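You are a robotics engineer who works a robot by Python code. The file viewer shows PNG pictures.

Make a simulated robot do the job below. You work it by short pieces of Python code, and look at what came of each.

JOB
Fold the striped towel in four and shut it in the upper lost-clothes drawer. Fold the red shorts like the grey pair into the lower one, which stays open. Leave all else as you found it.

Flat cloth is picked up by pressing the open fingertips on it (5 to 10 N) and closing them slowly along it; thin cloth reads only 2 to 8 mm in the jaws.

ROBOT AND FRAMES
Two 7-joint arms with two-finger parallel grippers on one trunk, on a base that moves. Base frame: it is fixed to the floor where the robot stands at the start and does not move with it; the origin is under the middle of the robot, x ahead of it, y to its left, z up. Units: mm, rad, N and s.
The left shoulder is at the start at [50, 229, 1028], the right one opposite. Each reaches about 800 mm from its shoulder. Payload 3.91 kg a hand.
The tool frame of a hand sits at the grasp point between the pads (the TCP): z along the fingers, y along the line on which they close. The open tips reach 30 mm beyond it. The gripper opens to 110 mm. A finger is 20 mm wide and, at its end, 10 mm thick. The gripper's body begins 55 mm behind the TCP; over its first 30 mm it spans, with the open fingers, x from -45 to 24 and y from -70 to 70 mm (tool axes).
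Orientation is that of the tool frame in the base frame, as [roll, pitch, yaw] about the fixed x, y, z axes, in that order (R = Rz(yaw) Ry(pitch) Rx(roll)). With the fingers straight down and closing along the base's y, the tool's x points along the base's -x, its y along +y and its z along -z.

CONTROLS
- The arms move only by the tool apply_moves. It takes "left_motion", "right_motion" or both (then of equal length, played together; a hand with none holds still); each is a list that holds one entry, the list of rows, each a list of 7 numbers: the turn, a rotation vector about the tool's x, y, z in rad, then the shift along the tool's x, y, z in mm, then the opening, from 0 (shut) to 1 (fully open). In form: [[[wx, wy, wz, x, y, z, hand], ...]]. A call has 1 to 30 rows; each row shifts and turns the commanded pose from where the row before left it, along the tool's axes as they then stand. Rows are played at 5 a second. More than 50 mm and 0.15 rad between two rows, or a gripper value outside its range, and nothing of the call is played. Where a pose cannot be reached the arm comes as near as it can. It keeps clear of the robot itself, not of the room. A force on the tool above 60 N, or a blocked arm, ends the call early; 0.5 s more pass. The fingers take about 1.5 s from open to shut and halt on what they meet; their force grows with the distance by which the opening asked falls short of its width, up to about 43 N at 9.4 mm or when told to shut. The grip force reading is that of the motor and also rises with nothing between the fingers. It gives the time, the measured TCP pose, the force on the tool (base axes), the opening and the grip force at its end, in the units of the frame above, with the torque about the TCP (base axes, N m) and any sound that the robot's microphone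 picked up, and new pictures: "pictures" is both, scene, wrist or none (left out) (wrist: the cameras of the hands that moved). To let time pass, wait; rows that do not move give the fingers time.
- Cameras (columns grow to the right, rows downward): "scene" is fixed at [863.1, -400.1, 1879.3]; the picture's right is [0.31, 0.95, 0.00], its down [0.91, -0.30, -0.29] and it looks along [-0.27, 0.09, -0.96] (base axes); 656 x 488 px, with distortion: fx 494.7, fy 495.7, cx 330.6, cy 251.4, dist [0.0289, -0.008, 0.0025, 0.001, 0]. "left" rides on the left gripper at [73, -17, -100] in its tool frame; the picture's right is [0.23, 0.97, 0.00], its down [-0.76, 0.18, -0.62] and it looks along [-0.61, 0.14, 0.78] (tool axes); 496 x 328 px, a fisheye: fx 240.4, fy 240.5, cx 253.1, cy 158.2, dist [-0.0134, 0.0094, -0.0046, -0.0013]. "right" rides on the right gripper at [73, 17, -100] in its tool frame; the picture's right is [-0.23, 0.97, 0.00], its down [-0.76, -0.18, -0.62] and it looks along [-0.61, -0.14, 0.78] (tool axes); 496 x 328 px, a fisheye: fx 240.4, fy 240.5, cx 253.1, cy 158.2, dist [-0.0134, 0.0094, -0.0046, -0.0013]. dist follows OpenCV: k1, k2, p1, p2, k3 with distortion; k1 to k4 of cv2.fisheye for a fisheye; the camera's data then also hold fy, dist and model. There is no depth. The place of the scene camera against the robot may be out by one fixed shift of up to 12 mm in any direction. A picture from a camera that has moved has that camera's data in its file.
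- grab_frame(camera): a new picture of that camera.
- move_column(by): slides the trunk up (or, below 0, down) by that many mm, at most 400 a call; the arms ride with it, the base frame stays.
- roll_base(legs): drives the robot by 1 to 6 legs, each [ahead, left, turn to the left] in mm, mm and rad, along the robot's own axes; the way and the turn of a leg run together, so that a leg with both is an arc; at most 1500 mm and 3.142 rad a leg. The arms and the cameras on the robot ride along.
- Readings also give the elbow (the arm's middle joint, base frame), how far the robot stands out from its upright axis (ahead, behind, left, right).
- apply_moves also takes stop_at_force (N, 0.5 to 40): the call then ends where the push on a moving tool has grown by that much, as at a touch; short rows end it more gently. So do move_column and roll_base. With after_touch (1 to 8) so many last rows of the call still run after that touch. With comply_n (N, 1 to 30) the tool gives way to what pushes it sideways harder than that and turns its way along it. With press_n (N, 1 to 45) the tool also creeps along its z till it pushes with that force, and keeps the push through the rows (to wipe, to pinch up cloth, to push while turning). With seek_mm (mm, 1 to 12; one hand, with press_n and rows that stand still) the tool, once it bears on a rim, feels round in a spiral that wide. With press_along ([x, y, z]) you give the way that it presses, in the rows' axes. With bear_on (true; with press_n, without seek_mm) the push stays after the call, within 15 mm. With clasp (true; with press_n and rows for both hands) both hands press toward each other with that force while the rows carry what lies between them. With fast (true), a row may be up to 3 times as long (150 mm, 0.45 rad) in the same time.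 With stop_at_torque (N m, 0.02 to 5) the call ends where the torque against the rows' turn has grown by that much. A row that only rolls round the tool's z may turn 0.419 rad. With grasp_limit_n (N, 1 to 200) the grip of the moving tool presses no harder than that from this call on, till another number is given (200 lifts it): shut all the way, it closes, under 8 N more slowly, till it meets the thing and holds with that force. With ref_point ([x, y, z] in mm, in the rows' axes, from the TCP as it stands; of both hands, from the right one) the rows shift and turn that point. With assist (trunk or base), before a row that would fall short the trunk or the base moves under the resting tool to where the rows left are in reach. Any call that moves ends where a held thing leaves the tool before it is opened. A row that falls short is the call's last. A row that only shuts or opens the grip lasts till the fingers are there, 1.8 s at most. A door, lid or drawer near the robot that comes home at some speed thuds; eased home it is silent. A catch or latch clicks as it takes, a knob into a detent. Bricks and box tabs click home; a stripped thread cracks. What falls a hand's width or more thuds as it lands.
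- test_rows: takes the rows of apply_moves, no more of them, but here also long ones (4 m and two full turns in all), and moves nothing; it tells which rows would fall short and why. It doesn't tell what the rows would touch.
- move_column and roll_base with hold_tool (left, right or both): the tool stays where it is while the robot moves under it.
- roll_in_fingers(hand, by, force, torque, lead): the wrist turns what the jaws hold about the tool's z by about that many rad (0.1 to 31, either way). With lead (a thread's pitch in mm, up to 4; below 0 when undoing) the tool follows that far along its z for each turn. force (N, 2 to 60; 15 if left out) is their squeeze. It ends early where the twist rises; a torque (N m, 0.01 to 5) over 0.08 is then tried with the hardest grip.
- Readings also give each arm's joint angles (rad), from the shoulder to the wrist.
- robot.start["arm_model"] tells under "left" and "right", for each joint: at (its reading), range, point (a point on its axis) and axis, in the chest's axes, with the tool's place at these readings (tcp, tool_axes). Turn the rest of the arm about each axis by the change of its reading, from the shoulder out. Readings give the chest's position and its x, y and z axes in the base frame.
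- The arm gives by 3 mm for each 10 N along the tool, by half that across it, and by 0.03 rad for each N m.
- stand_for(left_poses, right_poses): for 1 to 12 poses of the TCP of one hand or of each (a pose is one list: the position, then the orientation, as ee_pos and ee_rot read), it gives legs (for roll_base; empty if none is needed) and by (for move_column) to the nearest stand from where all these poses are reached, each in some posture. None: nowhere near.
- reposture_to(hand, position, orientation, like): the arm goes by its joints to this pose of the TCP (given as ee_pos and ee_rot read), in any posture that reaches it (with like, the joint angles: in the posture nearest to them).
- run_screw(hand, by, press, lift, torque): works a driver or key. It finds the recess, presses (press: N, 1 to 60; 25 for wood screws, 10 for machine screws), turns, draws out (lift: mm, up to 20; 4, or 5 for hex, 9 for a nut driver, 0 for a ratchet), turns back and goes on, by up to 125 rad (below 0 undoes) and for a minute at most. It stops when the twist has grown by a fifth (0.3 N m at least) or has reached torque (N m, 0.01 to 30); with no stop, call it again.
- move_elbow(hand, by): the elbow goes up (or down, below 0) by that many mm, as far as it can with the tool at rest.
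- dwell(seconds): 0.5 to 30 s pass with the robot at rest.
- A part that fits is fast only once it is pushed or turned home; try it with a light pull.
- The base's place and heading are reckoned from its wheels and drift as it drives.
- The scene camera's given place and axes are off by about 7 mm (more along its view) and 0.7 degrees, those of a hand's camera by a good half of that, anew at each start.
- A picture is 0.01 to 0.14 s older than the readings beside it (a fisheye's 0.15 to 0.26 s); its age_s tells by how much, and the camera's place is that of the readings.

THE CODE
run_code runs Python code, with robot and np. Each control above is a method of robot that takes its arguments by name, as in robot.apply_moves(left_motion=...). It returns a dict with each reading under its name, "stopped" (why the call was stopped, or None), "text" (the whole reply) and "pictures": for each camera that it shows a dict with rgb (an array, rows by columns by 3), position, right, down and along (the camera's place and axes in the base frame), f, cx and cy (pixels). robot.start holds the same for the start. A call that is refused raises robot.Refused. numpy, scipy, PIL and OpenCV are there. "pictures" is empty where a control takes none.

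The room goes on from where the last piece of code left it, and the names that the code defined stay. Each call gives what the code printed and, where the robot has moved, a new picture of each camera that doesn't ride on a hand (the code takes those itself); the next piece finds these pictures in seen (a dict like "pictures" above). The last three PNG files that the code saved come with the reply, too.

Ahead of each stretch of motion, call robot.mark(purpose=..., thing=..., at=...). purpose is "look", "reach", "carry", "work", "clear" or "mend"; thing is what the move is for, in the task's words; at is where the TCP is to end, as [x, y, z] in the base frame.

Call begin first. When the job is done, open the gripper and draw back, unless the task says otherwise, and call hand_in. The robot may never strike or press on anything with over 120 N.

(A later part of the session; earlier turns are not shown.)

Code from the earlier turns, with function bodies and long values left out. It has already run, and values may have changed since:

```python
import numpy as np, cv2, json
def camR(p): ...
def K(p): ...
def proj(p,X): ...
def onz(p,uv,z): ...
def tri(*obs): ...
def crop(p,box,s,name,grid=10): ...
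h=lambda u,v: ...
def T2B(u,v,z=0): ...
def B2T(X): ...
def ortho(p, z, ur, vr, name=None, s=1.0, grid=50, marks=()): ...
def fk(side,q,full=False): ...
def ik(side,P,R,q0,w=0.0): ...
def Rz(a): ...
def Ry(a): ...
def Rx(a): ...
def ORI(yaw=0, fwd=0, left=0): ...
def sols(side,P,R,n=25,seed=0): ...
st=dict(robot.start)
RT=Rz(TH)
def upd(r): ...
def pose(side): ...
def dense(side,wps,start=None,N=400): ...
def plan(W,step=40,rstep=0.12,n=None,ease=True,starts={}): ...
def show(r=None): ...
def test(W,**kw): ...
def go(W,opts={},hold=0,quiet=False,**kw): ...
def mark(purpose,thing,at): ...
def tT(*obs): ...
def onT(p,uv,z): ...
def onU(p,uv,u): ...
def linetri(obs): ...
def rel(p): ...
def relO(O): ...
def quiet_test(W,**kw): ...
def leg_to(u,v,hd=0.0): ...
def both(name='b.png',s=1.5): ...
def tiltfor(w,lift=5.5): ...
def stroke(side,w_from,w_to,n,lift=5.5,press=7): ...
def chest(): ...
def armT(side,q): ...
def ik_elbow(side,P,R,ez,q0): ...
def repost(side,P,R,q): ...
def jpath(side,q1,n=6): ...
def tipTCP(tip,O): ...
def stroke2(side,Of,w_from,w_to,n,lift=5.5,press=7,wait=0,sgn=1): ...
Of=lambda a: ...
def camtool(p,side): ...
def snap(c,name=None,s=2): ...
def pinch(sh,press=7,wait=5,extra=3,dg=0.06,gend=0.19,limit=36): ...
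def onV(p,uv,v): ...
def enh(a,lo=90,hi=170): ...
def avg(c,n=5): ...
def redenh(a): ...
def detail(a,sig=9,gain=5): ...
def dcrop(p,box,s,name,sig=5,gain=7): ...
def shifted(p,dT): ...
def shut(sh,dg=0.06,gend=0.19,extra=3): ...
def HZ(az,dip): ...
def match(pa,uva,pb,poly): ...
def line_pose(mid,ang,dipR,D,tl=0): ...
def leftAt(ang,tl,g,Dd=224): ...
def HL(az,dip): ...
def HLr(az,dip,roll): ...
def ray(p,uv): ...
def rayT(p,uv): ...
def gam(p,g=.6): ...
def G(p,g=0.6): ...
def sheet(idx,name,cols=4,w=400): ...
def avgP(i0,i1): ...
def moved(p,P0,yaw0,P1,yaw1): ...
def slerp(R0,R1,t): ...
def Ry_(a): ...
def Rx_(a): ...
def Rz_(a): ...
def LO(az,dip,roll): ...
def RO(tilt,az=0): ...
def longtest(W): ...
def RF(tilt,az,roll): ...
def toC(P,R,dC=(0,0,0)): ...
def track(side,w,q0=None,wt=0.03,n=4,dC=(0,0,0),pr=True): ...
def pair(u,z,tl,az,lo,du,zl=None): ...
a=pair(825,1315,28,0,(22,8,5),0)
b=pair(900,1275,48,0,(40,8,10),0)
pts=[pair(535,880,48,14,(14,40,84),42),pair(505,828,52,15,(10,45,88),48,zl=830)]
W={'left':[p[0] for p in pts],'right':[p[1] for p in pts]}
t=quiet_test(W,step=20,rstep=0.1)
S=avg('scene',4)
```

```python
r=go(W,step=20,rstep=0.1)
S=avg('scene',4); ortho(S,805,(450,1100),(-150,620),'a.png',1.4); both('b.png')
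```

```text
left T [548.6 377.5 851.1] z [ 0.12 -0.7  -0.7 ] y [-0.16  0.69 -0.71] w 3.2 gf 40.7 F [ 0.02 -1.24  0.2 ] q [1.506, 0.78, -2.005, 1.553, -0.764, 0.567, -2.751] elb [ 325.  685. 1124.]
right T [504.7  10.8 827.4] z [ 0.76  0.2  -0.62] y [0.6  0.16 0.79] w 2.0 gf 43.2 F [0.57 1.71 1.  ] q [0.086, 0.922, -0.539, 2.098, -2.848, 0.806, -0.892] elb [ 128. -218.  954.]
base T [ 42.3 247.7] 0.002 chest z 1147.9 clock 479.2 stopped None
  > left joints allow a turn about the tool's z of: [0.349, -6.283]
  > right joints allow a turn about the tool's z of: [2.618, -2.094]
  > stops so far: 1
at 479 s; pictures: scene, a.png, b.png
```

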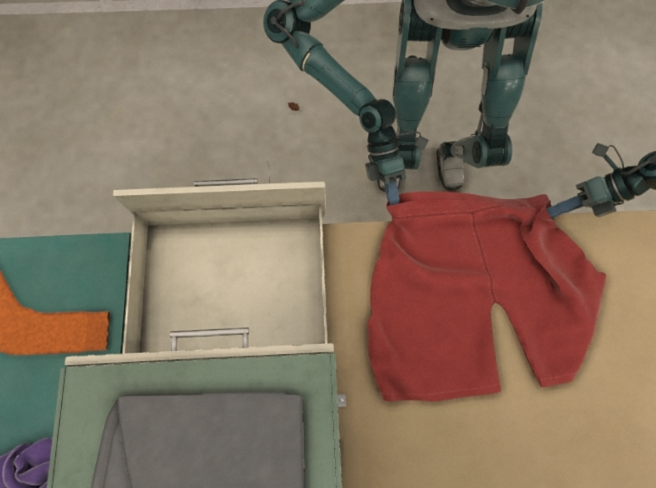

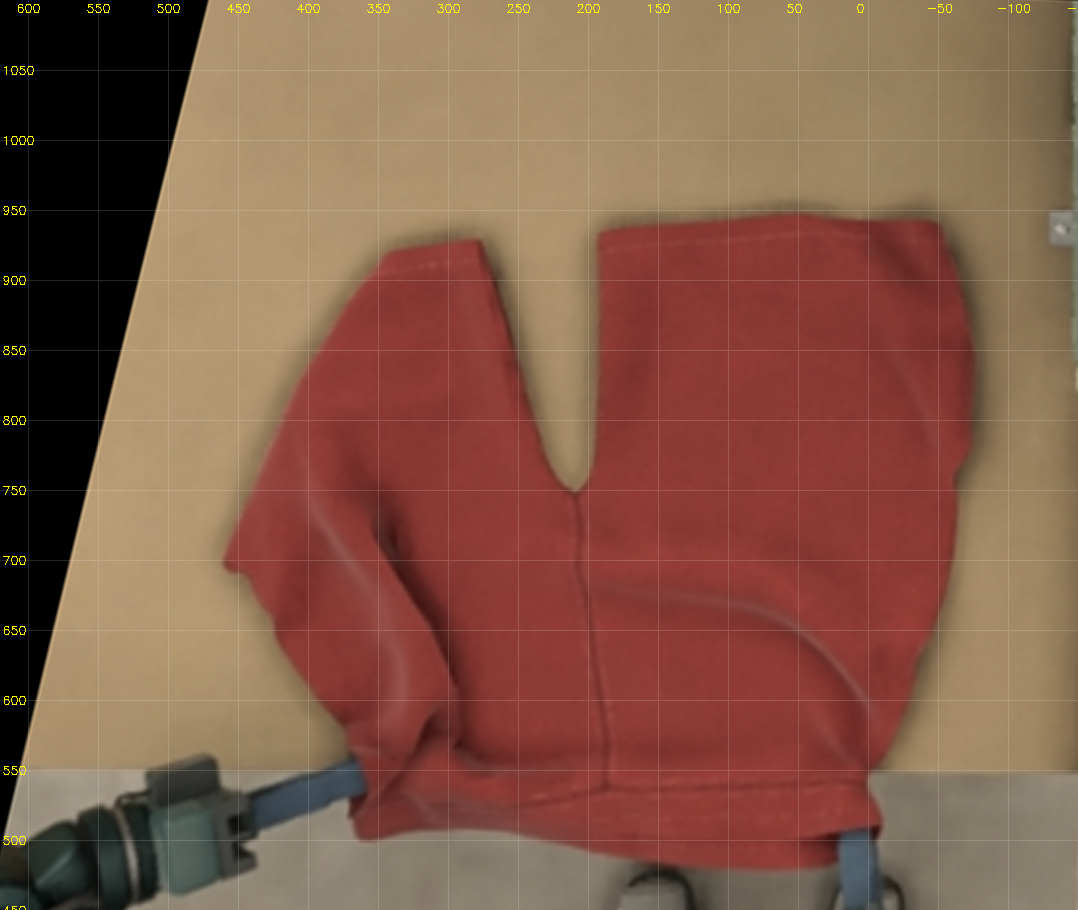

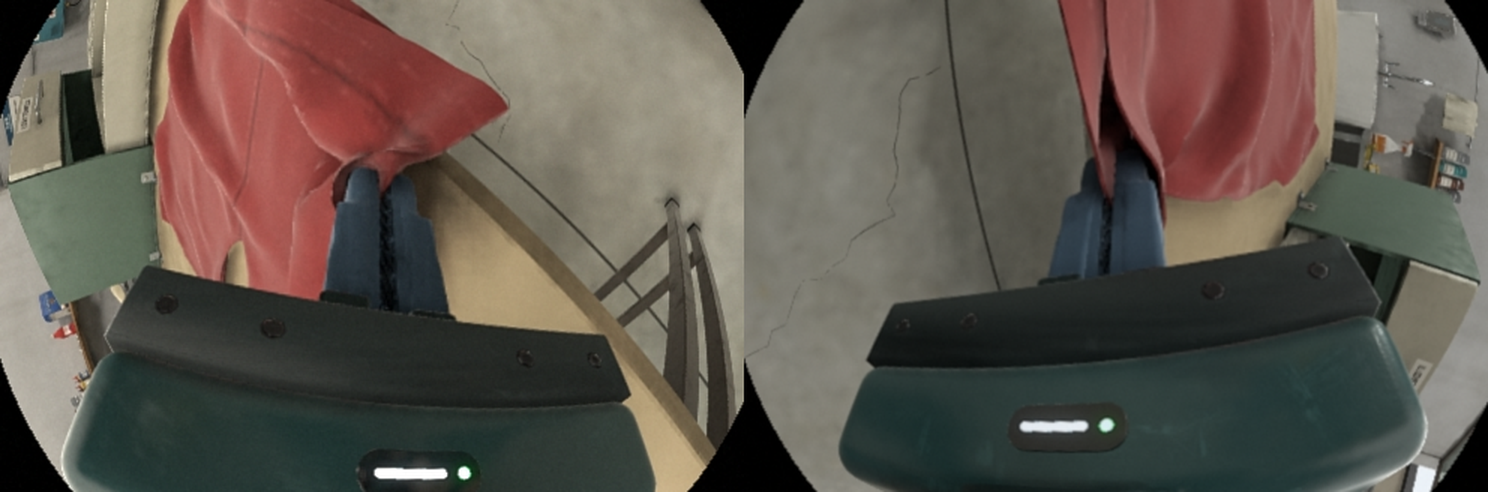

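```python
P,R=pose('left')
W={'left':[(P-2*R[:,2],R,0.2),(P-55*R[:,2],R,0.3),(np.array([500,480,960.]),LO(25,45,60),0.4)]}
t=quiet_test(W,step=25,rstep=0.1); print(t)
mark('clear','red shorts',(500,480,960))
r=go(W,step=25,rstep=0.1)
S=avg('scene',6); ortho(S,805,(450,1000),(-120,520),'a.png',1.7); L=avg('left',3); crop(G(L,.8),(0,0,496,328),2,'b.png',grid=0)
```

```text
(13, 'every row is in reach')
left T [500.8 480.1 960.3] z [ 0.3  -0.64 -0.71] y [-0.71  0.35 -0.61] w 42.5 gf 0.0 F [ 0.33 -0.84 -0.1 ] q [1.927, 1.232, -2.171, 1.951, -1.004, 0.625, -1.848] elb [ 207.  767. 1179.]
right T [504.7  11.  827.6] z [ 0.76  0.2  -0.62] y [0.6  0.16 0.79] w 2.0 gf 43.0 F [0.43 1.46 0.9 ] q [0.087, 0.922, -0.545, 2.096, -2.85, 0.805, -0.888] elb [ 127. -218.  955.]
base T [ 42.3 247.7] 0.002 chest z 1148.7 clock 482.4 stopped None
  > left joints allow a turn about the tool's z of: [1.222, -5.061]
  > stops so far: 1
at 484 s; pictures: scene, a.png, b.png
```

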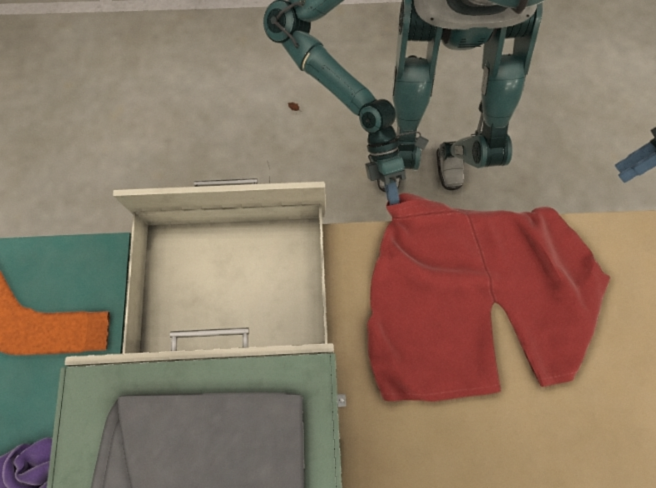

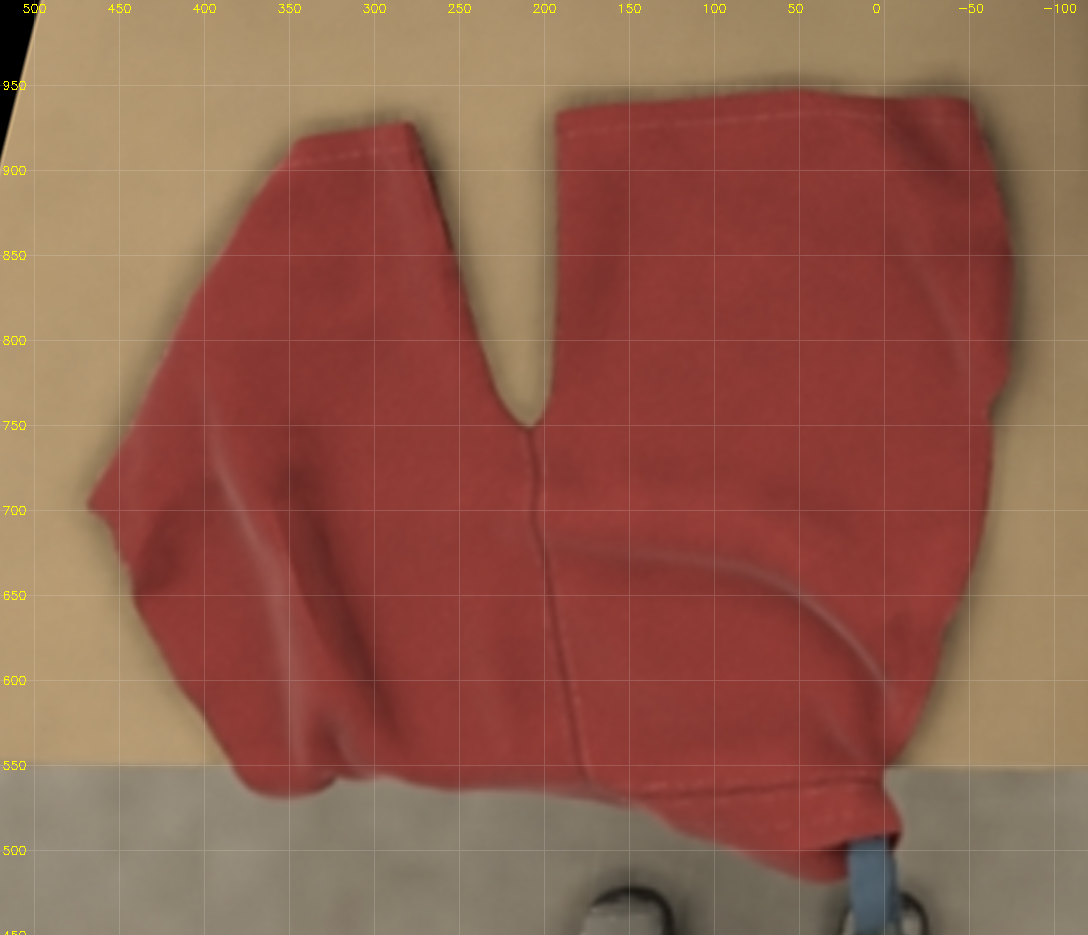

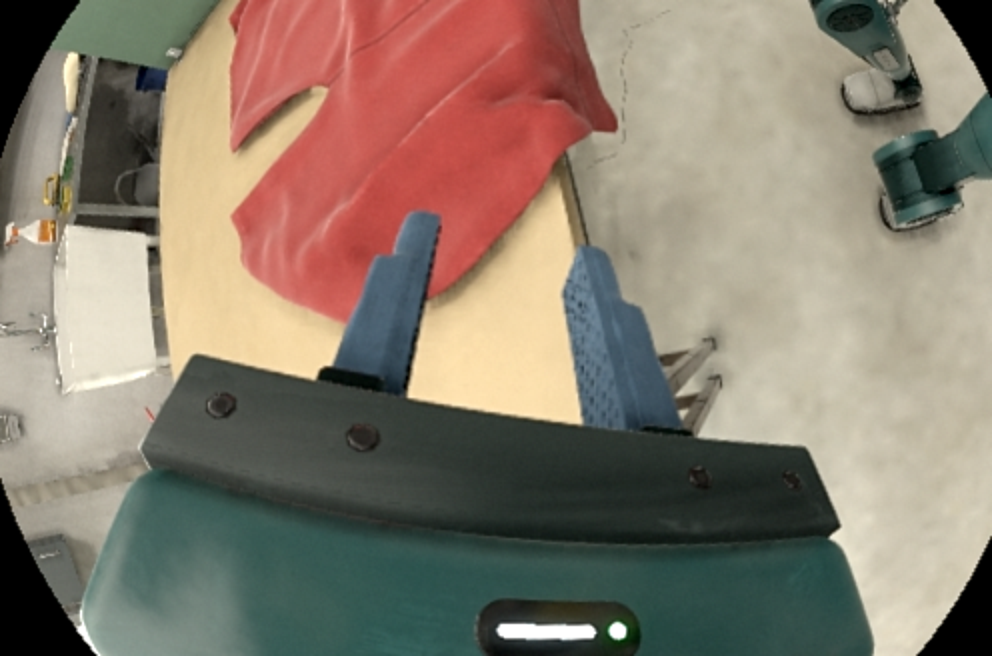

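```python
L25=avg('left',6); R25=avg('right',6); S25=S
dcrop(L25,(220,0,340,130),8,'a.png',sig=4,gain=6)
crop(G(R25,.8),(140,0,400,170),4,'b.png')
o,dv=rayT(L25,(307,65)); print(o,dv)
for v in [320,340,360,380]:
    t=(v-o[1])/dv[1]; print(v,np.round(o+t*dv))
print(np.round(proj(L25,np.array([RT@np.array([553,v,z]) for v in (450,400,350,300) for z in (801,776)])),1))
w=[]
for a in [30,60,90,120,150,180]:
    w.append(((505,178-168*np.cos(np.radians(a)),828+140*np.sin(np.radians(a))),RF(52,15,110*a/180),0))
print(longtest({'right':w}))
```

```text
[ 435.32  484.37 1066.84] [ 0.22 -0.36 -0.91]
320 [536. 320. 656.]
340 [524. 340. 706.]
360 [512. 360. 756.]
380 [500. 380. 806.]
[[280.7 133.1]
 [288.6 133.7]
 [272.6  94.3]
 [281.   97.4]
 [264.7  59. ]
 [273.3  64.1]
 [257.4  28.1]
 [266.1  34.5]]
every row is in reach
at 484 s; pictures: scene, a.png, b.png
```

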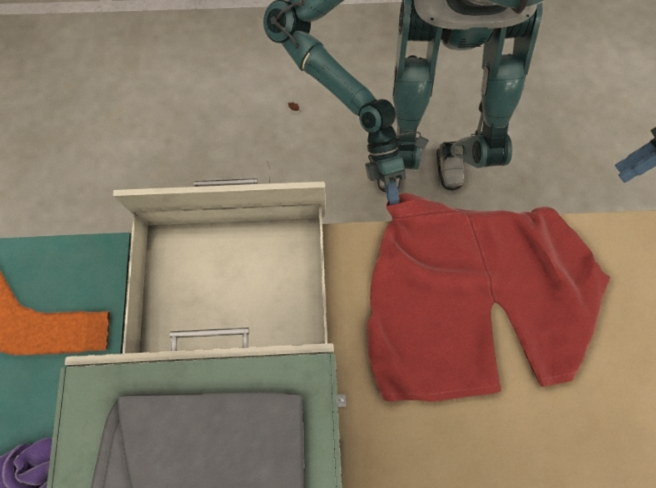

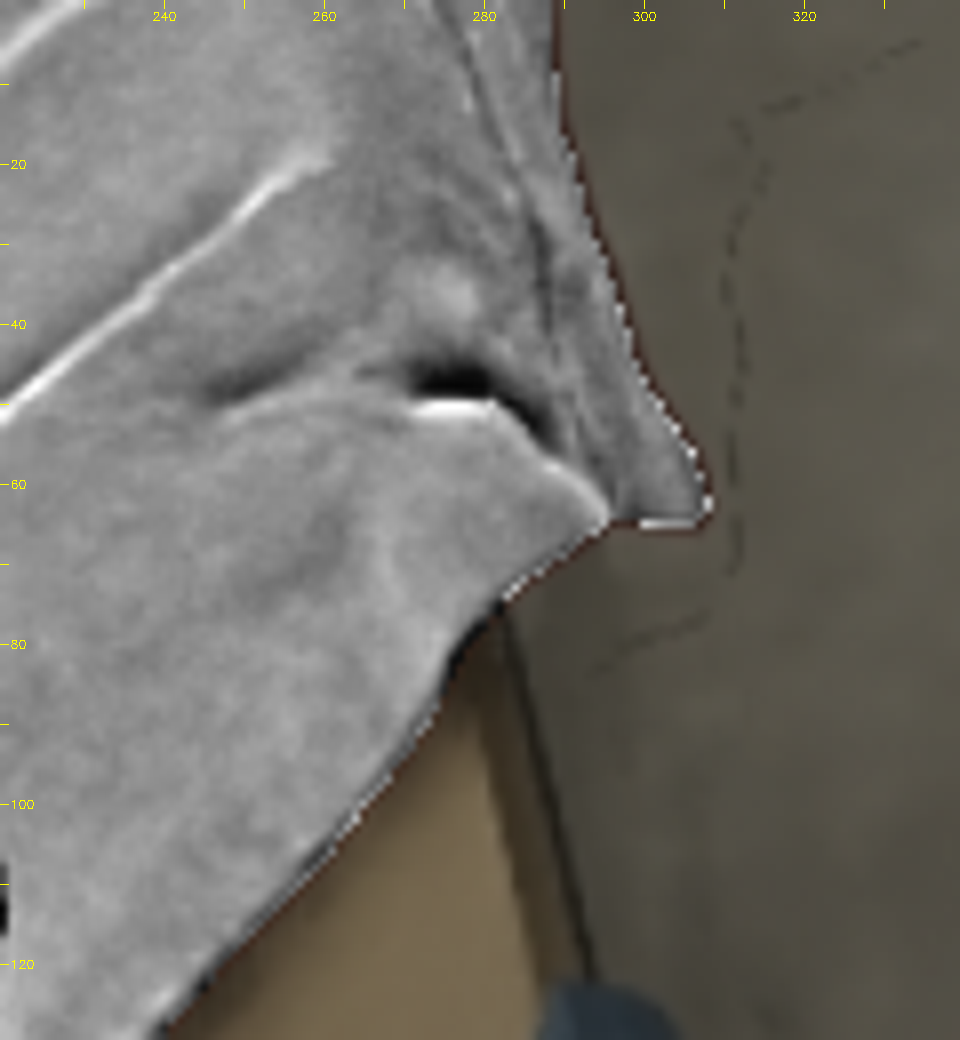

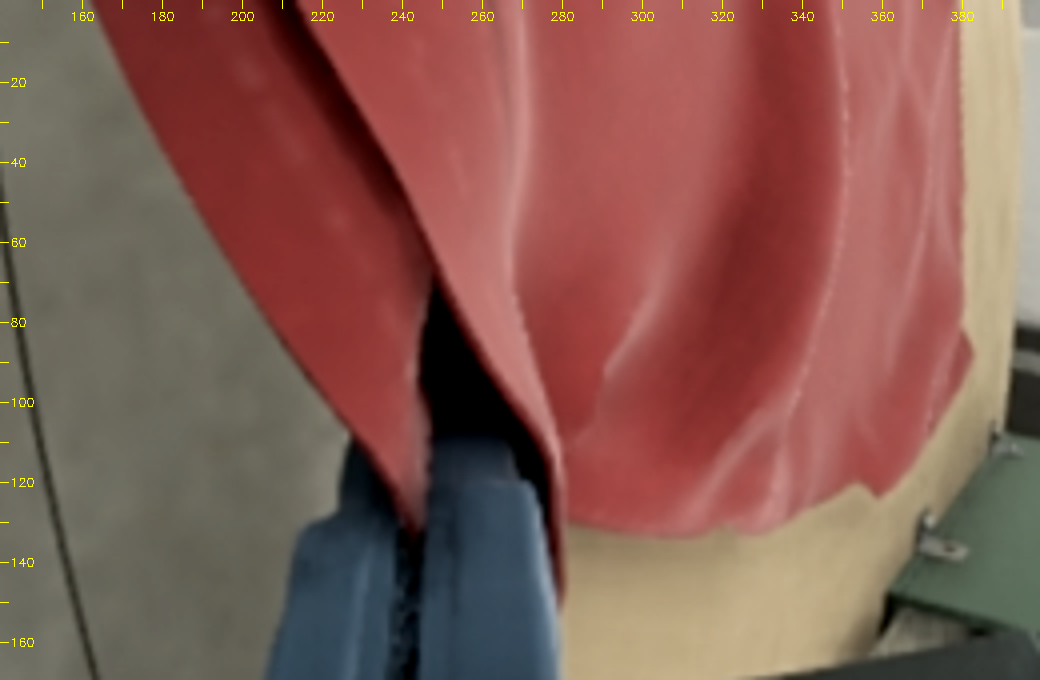

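```python
Ro=ORI(0,10,0)
W={'left':[(np.array([555,330,905.]),ORI(12,10,-12),0.7),(np.array([583,268,862.]),Ro,0.7)]}
t=quiet_test(W,step=35,rstep=0.13); print(t)
print(longtest({'left':W['left']+[(np.array([585,268,835.]),Ro,.7),(np.array([635,268,835.]),Ro,.7)]}))
if 'every row' in t[1]:
    mark('reach','red shorts',(585,268,838))
    r=go(W,step=35,rstep=0.13)
    L26=avg('left',4); S=avg('scene',4); crop(G(L26,.8),(0,0,496,220),2,'b.png',grid=20); ortho(S,805,(450,1000),(-120,520),'a.png',1.7)
```

```text
(12, 'every row is in reach')
every row is in reach
left T [582.3 267.2 860.7] z [ 0.17  0.   -0.99] y [0. 1. 0.] w 77.5 gf 0.0 F [-0.2  -0.78 -0.1 ] q [1.742, 0.066, -2.204, 1.271, -1.356, 0.974, -2.007] elb [ 401.  485. 1191.]
right T [504.8  11.1 827.7] z [ 0.76  0.2  -0.62] y [0.6  0.16 0.79] w 2.0 gf 42.8 F [0.43 1.46 0.9 ] q [0.087, 0.922, -0.545, 2.094, -2.852, 0.803, -0.888] elb [ 128. -218.  956.]
base T [ 42.3 247.7] 0.002 chest z 1149.5 clock 486.4 stopped None
  > left joints allow a turn about the tool's z of: [0.873, -5.061]
  > stops so far: 1
at 486 s; pictures: scene, b.png, a.png
```

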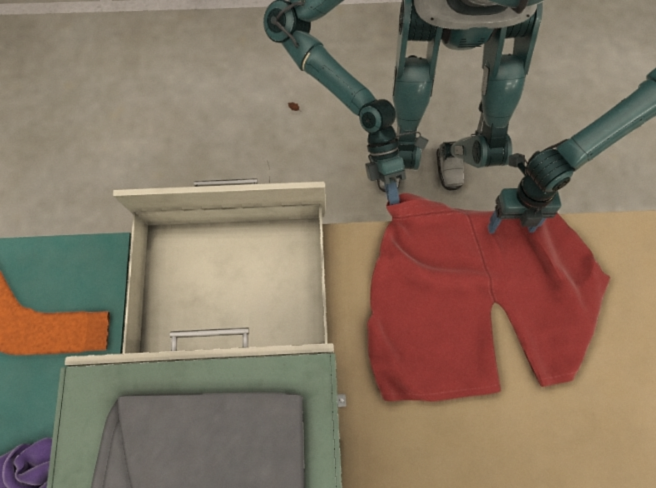

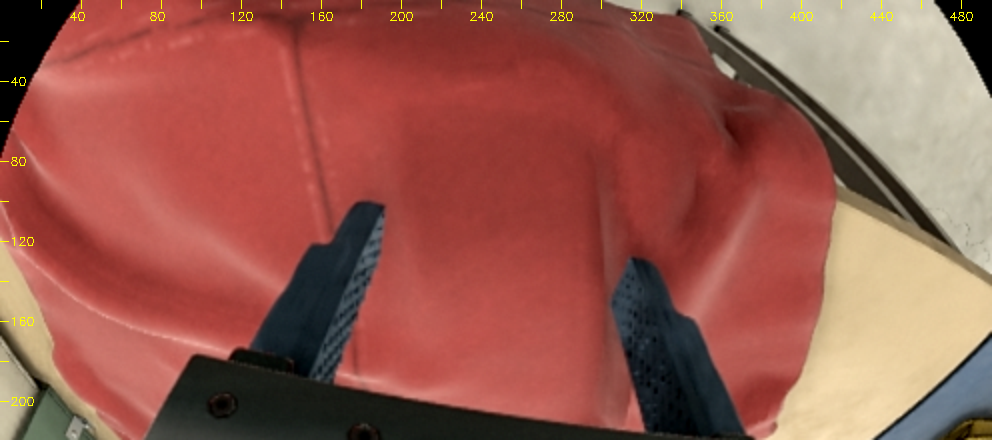

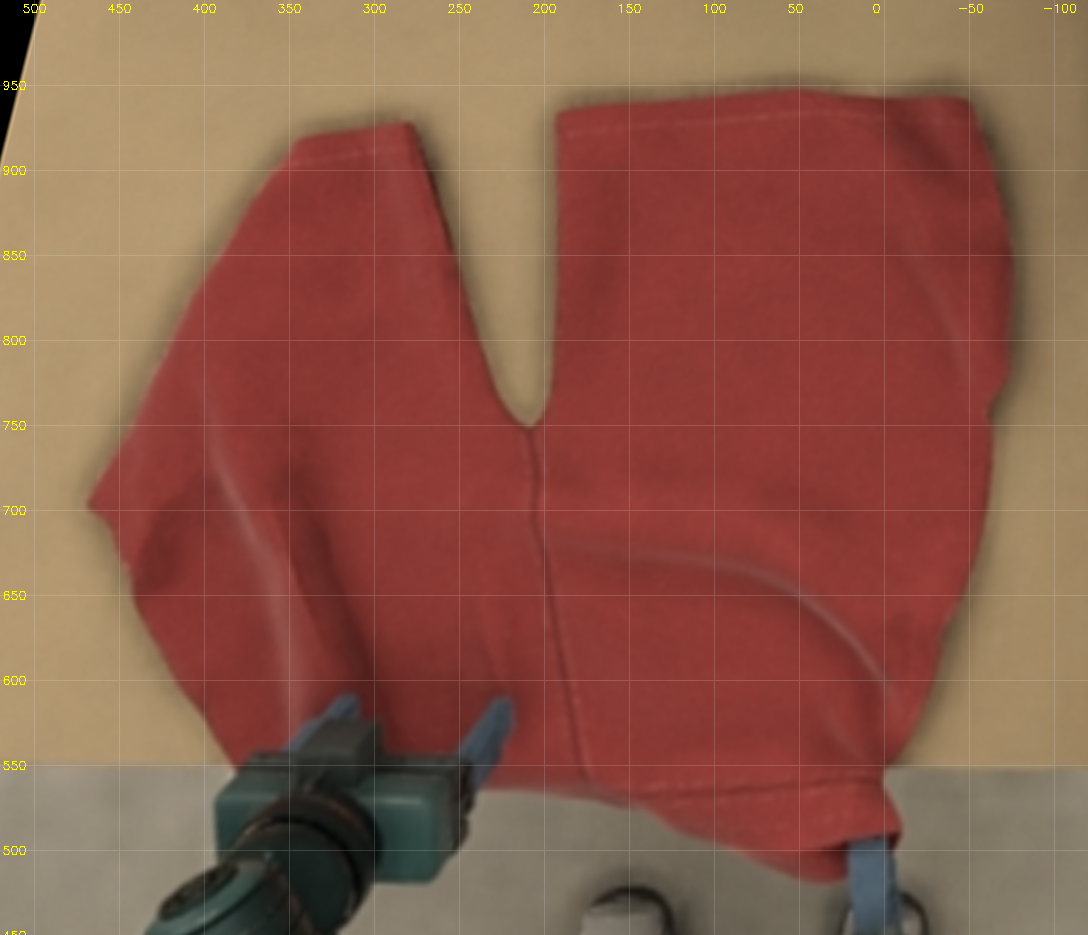

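```python
P,R=pose('left')
mark('work','red shorts',(632,268,838))
r=go({'left':[(P+np.array([2,0,-26]),R,0.7)]},opts={'stop_at_force':3.0},step=8,quiet=True)
P,R=pose('left'); print(P,r['stopped'])
dl=R.T@np.array([45.,0,0])
rows=[[0,0,0,0,0,0,0.7]]*2+[[0,0,0,float(dl[0]*f),float(dl[1]*f),float(dl[2]*f),0.7] for f in (0.1,0.16,0.16,0.16,0.16,0.16,0.1)]+[[0,0,0,0,0,0,0.7]]
r=upd(robot.apply_moves(left_motion=[rows],press_n=5)); show(r)
L27=avg('left',4); S=avg('scene',4); crop(G(L27,.8),(0,0,496,220),2,'b.png',grid=20); ortho(S,805,(450,1000),(-120,520),'a.png',1.7)
```

```text
[584.89 268.15 835.2 ] None
left T [630.3 267.8 832.8] z [ 0.17  0.   -0.99] y [0. 1. 0.] w 77.4 gf 0.0 F [-1.53 -1.24  2.1 ] q [1.576, -0.009, -2.135, 0.925, -1.354, 1.03, -2.224] elb [ 403.  461. 1141.]
right T [504.6  11.1 827.7] z [ 0.76  0.2  -0.62] y [0.6  0.16 0.79] w 2.0 gf 43.0 F [0.79 1.67 0.9 ] q [0.087, 0.92, -0.545, 2.094, -2.852, 0.803, -0.89] elb [ 128. -218.  956.]
base T [ 42.3 247.7] 0.002 chest z 1149.6 clock 490.9 stopped None
  > left joints allow a turn about the tool's z of: [0.698, -5.236]
  > stops so far: 1
at 493 s; pictures: scene, b.png, a.png
```

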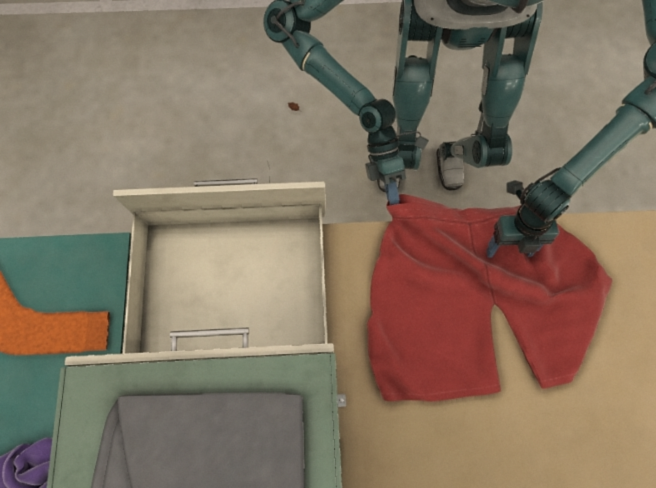

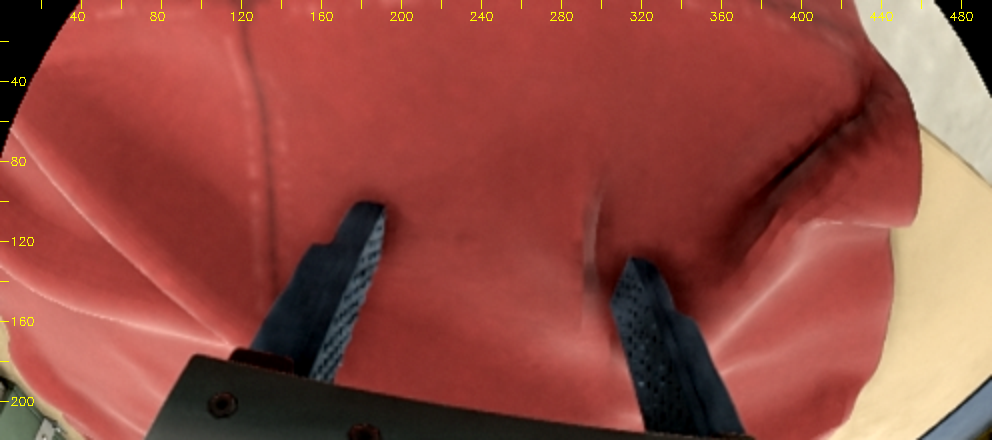

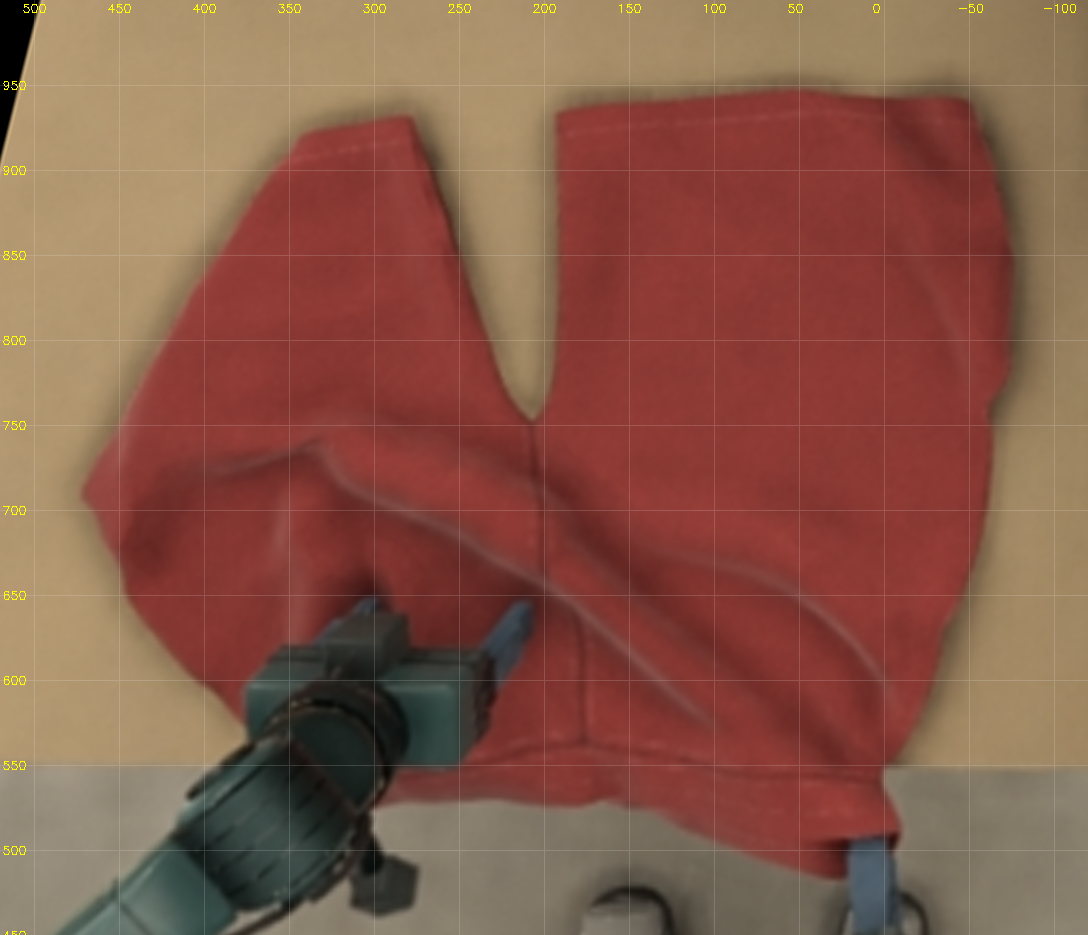

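```python
P,R=pose('left')
W={'left':[(P+np.array([10,2,-0.5]),Rz_(-12)@R,0.7)]}
rows,_=plan(W,step=3,rstep=0.04)
r=upd(robot.apply_moves(left_motion=[rows['left']+[[0,0,0,0,0,0,0.7]]],press_n=5))
P,R=pose('left')
W={'left':[(P+np.array([-3,0,35]),R,0.7),(np.array([560,400,930.]),ORI(5,30,-15),0.6),(np.array([490,450,900.]),ORI(35,45,-25),0.5)]}
t=quiet_test(W,step=35,rstep=0.13); print(t)
mark('clear','red shorts',(490,450,900))
r=go(W,step=35,rstep=0.13)
L28=avg('left',4); S28=avg('scene',6); crop(G(L28,.8),(0,0,496,220),2,'b.png',grid=20); ortho(S28,805,(450,1000),(-120,520),'a.png',1.7)
```

```text
(14, 'every row is in reach')
left T [491.7 450.9 896.6] z [ 0.71 -0.3  -0.64] y [-0.4   0.57 -0.72] w 55.6 gf 0.1 F [-0.08 -0.85 -0.6 ] q [1.475, 1.168, -1.983, 2.262, -2.857, 0.733, -0.627] elb [ 229.  759. 1127.]
right T [504.8  10.9 827.6] z [ 0.76  0.2  -0.62] y [0.6  0.16 0.79] w 2.0 gf 43.1 F [0.41 1.15 0.7 ] q [0.087, 0.922, -0.545, 2.096, -2.85, 0.805, -0.888] elb [ 127. -218.  955.]
base T [ 42.3 247.7] 0.002 chest z 1148.7 clock 498.9 stopped None
  > left joints allow a turn about the tool's z of: [2.269, -5.236]
  > stops so far: 1
at 499 s; pictures: scene, b.png, a.png
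```

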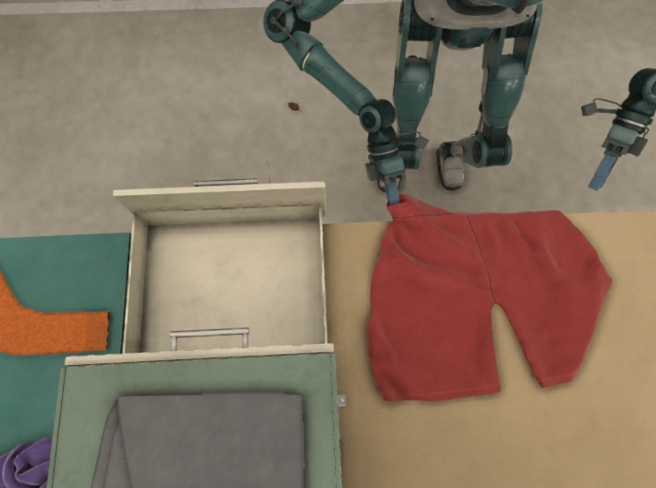

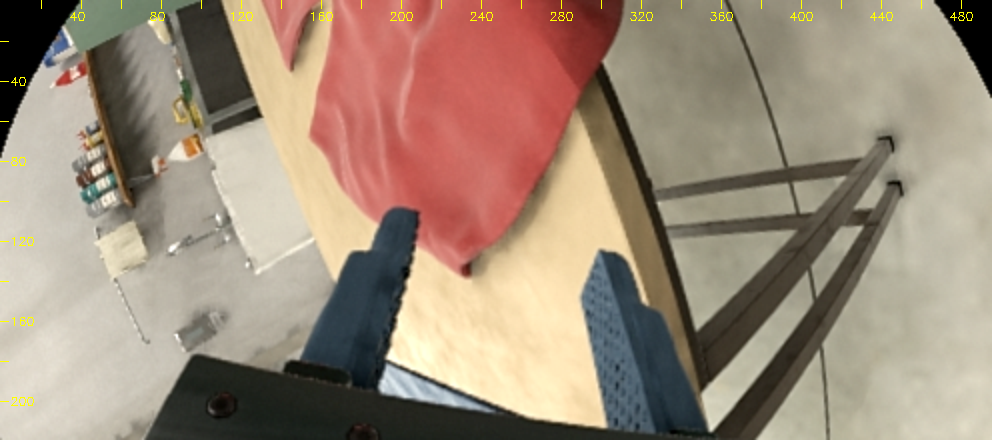

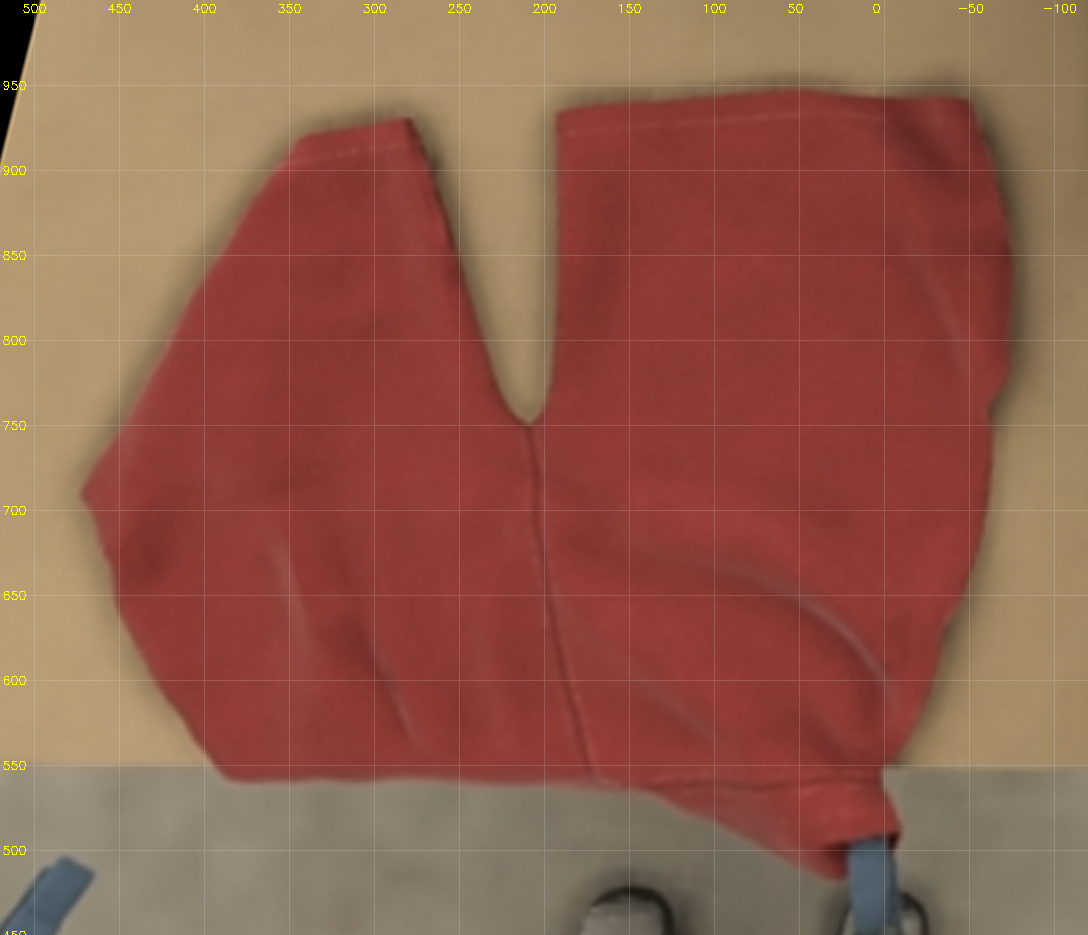

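```python
def LG(T,dh,az=0): return Rz_(az)@Ry_(-T)@HL(0,dh)
def RG(T,dh,az=0): return Rz_(az)@Ry_(-T)@HZ(0,dh)
print(st['trunk travel left (down, up)'])
for dz in [-150,-230,-300]:
  for T,dh in [(150,50),(130,50)]:
    S_=sols('left',*toC((520,340,735),LG(T,dh),(0,0,dz)),14)
    print(dz,T,dh,len(S_))
    for q in S_:
        if abs(q[4])<1.7 and q[5]<0 and q[2]<0.3: print('   ',np.round(q,2))
```

```text
[-370.0, 133.0]
-150 150 50 12
-150 130 50 12
-230 150 50 12
-230 130 50 11
    [ 1.18  0.76 -2.02  1.76 -1.7  -1.18 -2.41]
-300 150 50 13
-300 130 50 8
    [ 1.27  0.87 -1.92  1.94 -1.62 -1.03 -2.46]
    [ 0.08 -0.4   0.24  1.94  1.57 -1.1  -0.37]
at 499 s; pictures: none, as the robot has not moved
```

```python
for dz in [-230]:
  for T,dh in [(150,50),(130,50),(160,30)]:
    S_=sols('left',*toC((520,340,735),LG(T,dh),(0,0,dz)),24,seed=3)
    print(dz,T,dh,len(S_))
    for q in sorted(S_,key=lambda q:q[2]):
        if q[0]<2.5: print('   ',np.round(q,2))
for dz in [150,230,300]:
  for T,dh in [(150,50),(135,45),(160,30),(120,50)]:
    w=[((480,430,800+dz),LG(90,dh),.4),((490,390,700+dz),LG(T,dh),.4),((520,340,735+dz),LG(T,dh),.4),((470,340,830+dz),LG(100,dh),.4),((560,340,1000+dz),LG(50,dh),.4),((600,340,1300),LG(0,dh),.4)]
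    print(dz,T,dh,longtest({'left':w})[:140])
```

```text
-230 150 50 18
    [ 0.99  0.69 -1.78  1.52 -2.07 -1.29 -2.39]
    [ 0.94  0.7  -1.7   1.52  1.02  1.25  0.77]
    [ 0.74  0.7  -1.4   1.52  0.82  1.13  0.87]
    [ 0.73  0.7  -1.39  1.52 -2.33 -1.12 -2.26]
    [ 0.69  0.69 -1.33  1.52  0.77  1.1   0.91]
    [ 0.68  0.69 -1.31  1.52 -2.39 -1.09 -2.23]
    [ 0.66  0.68 -1.29  1.52  0.74  1.09  0.92]
    [ 0.45  0.6  -0.96  1.52 -2.7  -0.98 -2.03]
    [ 0.42  0.58 -0.9   1.52 -2.76 -0.96 -1.99]
    [ 0.34  0.52 -0.76  1.52  0.22  0.94  1.26]
    [ 0.32  0.51 -0.73  1.52  0.18  0.93  1.29]
    [ 0.28  0.46 -0.65  1.52  0.08  0.92  1.36]
    [ 0.19  0.32 -0.43  1.52 -0.22  0.94  1.57]
    [ 0.17  0.28 -0.38  1.52  2.84 -0.95 -1.51]
    [ 0.16  0.25 -0.34  1.52  2.78 -0.96 -1.48]
    [ 0.11 -0.06  0.01  1.52  2.29 -1.14 -1.17]
    [ 0.12 -0.21  0.18  1.52 -1.05  1.27  2.07]
    [ 0.15 -0.33  0.31  1.52  1.96 -1.38 -1.02]
-230 130 50 19
    [ 1.07  0.8  -1.86  1.76  1.36  1.09  0.75]
    [ 0.89  0.82 -1.62  1.76 -1.9  -0.97 -2.35]
    [ 0.83  0.82 -1.55  1.76  1.2   0.93  0.81]
    [ 0.7   0.81 -1.38  1.76  1.09  0.85  0.86]
    [ 0.7   0.81 -1.38  1.76  1.09  0.85  0.86]
    [ 0.61  0.79 -1.25  1.76 -2.14 -0.79 -2.23]
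    [ 0.6   0.79 -1.24  1.76 -2.15 -0.78 -2.23]
    [ 0.53  0.77 -1.15  1.76 -2.22 -0.74 -2.19]
    [ 0.49  0.76 -1.1   1.76  0.87  0.71  0.99]
    [ 0.33  0.67 -0.86  1.76 -2.53 -0.61 -1.97]
    [ 0.3   0.65 -0.82  1.76 -2.6  -0.59 -1.93]
    [ 0.21  0.57 -0.66  1.76  0.27  0.55  1.42]
    [ 0.16  0.51 -0.57  1.76  0.09  0.53  1.57]
    [ 0.08  0.37 -0.4   1.76  2.82 -0.55 -1.26]
    [ 0.07  0.36 -0.39  1.76  2.81 -0.55 -1.24]
    [ 0.07  0.34 -0.38  1.76 -0.37  0.56  1.93]
    [-0.01 -0.09  0.02  1.76  2.01 -0.88 -0.71]
    [-0.01 -0.19  0.11  1.76 -1.24  0.97  2.48]
    [ 0.04 -0.4   0.3   1.76  1.69 -1.19 -0.61]
-230 160 30 18
    [ 1.18  0.74 -1.91  1.47  0.81  1.2   0.85]
    [ 1.05  0.77 -1.7   1.47 -2.48 -1.13 -2.21]
    [ 1.03  0.77 -1.67  1.47 -2.49 -1.12 -2.2 ]
    [ 0.97  0.77 -1.58  1.47 -2.56 -1.1  -2.16]
    [ 0.92  0.77 -1.5   1.47  0.53  1.08  1.02]
    [ 0.92  0.77 -1.5   1.47  0.52  1.08  1.02]
    [ 0.77  0.75 -1.28  1.47 -2.8  -1.03 -2.  ]
    [ 0.75  0.74 -1.24  1.47  0.31  1.02  1.16]
    [ 0.73  0.74 -1.2   1.47 -2.86 -1.02 -1.96]
    [ 0.55  0.66 -0.91  1.47  0.01  1.    1.37]
    [ 0.45  0.58 -0.73  1.47 -0.19  1.01  1.5 ]
    [ 0.41  0.54 -0.64  1.47  2.86 -1.02 -1.58]
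    [ 0.41  0.54 -0.64  1.47  2.86 -1.02 -1.57]
    [ 0.37  0.49 -0.55  1.47  2.75 -1.04 -1.5 ]
    [ 0.33  0.43 -0.46  1.47 -0.5   1.07  1.71]
    [ 0.26  0.2  -0.16  1.47  2.28 -1.23 -1.22]
    [ 0.25 -0.06  0.15  1.47 -1.19  1.46  2.07]
    [ 0.32 -0.29  0.43  1.47  1.69 -1.69 -1.01]
150 150 50 every row is in reach
150 135 45 every row is in reach
150 160 30 every row is in reach
150 120 50 every row is in reach
230 150 50 every row is in reach
230 135 45 every row is in reach
230 160 30 every row is in reach
230 120 50 every row is in reach
300 150 50 every row is in reach
300 135 45 every row is in reach
300 160 30 every row is in reach
300 120 50 every row is in reach
at 499 s; pictures: scene
```

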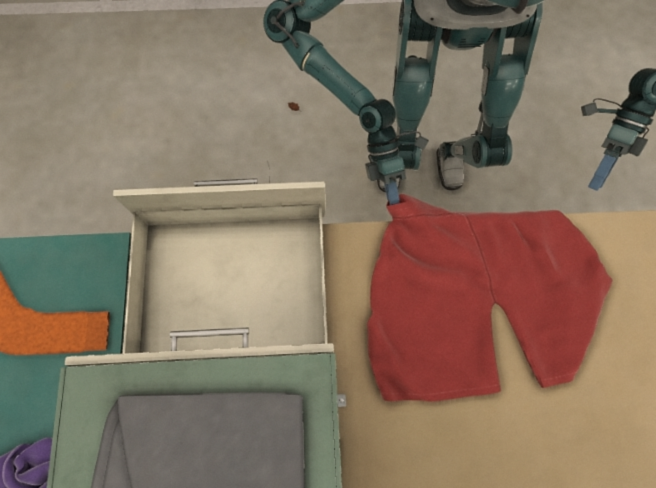

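```python
mark('work','red shorts',(480,320,860))
r=upd(robot.move_column(by=-170,hold_tool='both')); show(r)
wr=[]; 
for a,u in [(30,503),(60,500),(90,495),(120,488),(148,480)]:
    wr.append((np.array([u,170-160*np.cos(np.radians(a)),820+120*np.sin(np.radians(a))]),RF(52+8*a/180,15,120*a/180),0))
Rg=LG(140,45); Pg=np.array([522,345,735.]); Ps=Pg-85*Rg[:,2]
wl=[(np.array([465,452,870.]),slerp(pose('left')[1],LG(90,45),.5),.5),(np.array([450,450,820.]),LG(90,45),.5),(np.array([450,440,765.]),LG(110,45),.45),(np.array([465,422,715.]),LG(128,45),.4),(Ps,Rg,.4)]
W={'left':wl,'right':wr}
print(Ps,quiet_test(W,step=28,rstep=0.13))
```

```text
left T [491.6 450.8 897.4] z [ 0.71 -0.3  -0.64] y [-0.4   0.57 -0.72] w 55.6 gf 0.1 F [-0.1  -1.17 -0.5 ] q [1.993, 1.237, -1.874, 2.365, -2.079, 0.92, -1.007] elb [ 204.  767. 1023.]
right T [504.6  11.  828.3] z [ 0.76  0.2  -0.62] y [0.6  0.17 0.79] w 2.0 gf 42.7 F [0.32 1.12 0.9 ] q [0.433, 1.051, -0.408, 2.344, -2.416, 1.216, -0.911] elb [ 178. -243.  841.]
base T [ 42.3 247.7] 0.002 chest z 979.7 clock 502.4 stopped None
  > stops so far: 1
[483.37 405.1  688.96] (18, 'every row is in reach')
at 503 s; pictures: scene
```

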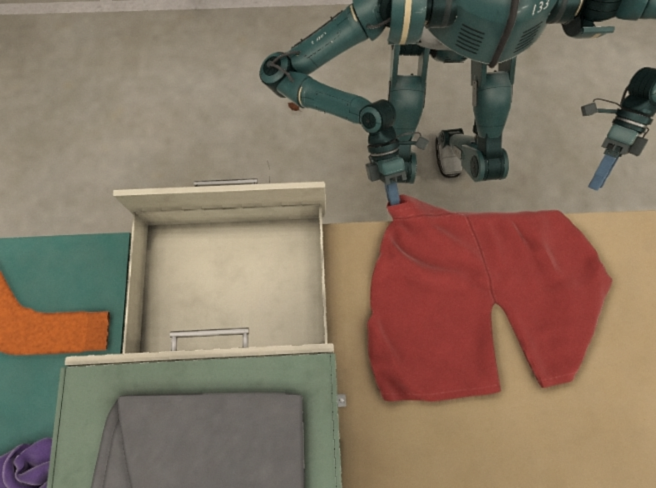

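```python
r=go(W,step=28,rstep=0.13,hold=2)
L29=avg('left',5); R29=avg('right',5); S29=avg('scene',5)
crop(G(L29,.6),(100,0,420,220),3,'b.png',grid=20); ortho(S29,805,(430,1000),(-120,520),'a.png',1.7); crop(G(R29,.8),(0,0,496,220),2,'c.png',grid=20)
```

```text
left T [482.9 404.7 688.4] z [ 0.46 -0.71  0.54] y [ 0.76 -0.   -0.65] w 45.1 gf 0.0 F [-0.1  -1.17  0.3 ] q [0.387, 0.735, -1.127, 1.347, -2.656, -1.192, -1.946] elb [192. 675. 759.]
right T [481.6 306.1 883.8] z [ 0.83  0.22 -0.52] y [-0.33  0.94 -0.13] w 2.0 gf 42.6 F [0.68 1.32 0.6 ] q [1.532, 0.22, -1.534, 2.114, -2.618, 1.651, -1.726] elb [401. -26. 969.]
base T [ 42.3 247.7] 0.002 chest z 980.2 clock 508.9 stopped None
  > left joints allow a turn about the tool's z of: [1.047, -5.236]
  > right joints allow a turn about the tool's z of: [5.061, -2.269]
  > stops so far: 1
at 509 s; pictures: scene, b.png, a.png, c.png
```

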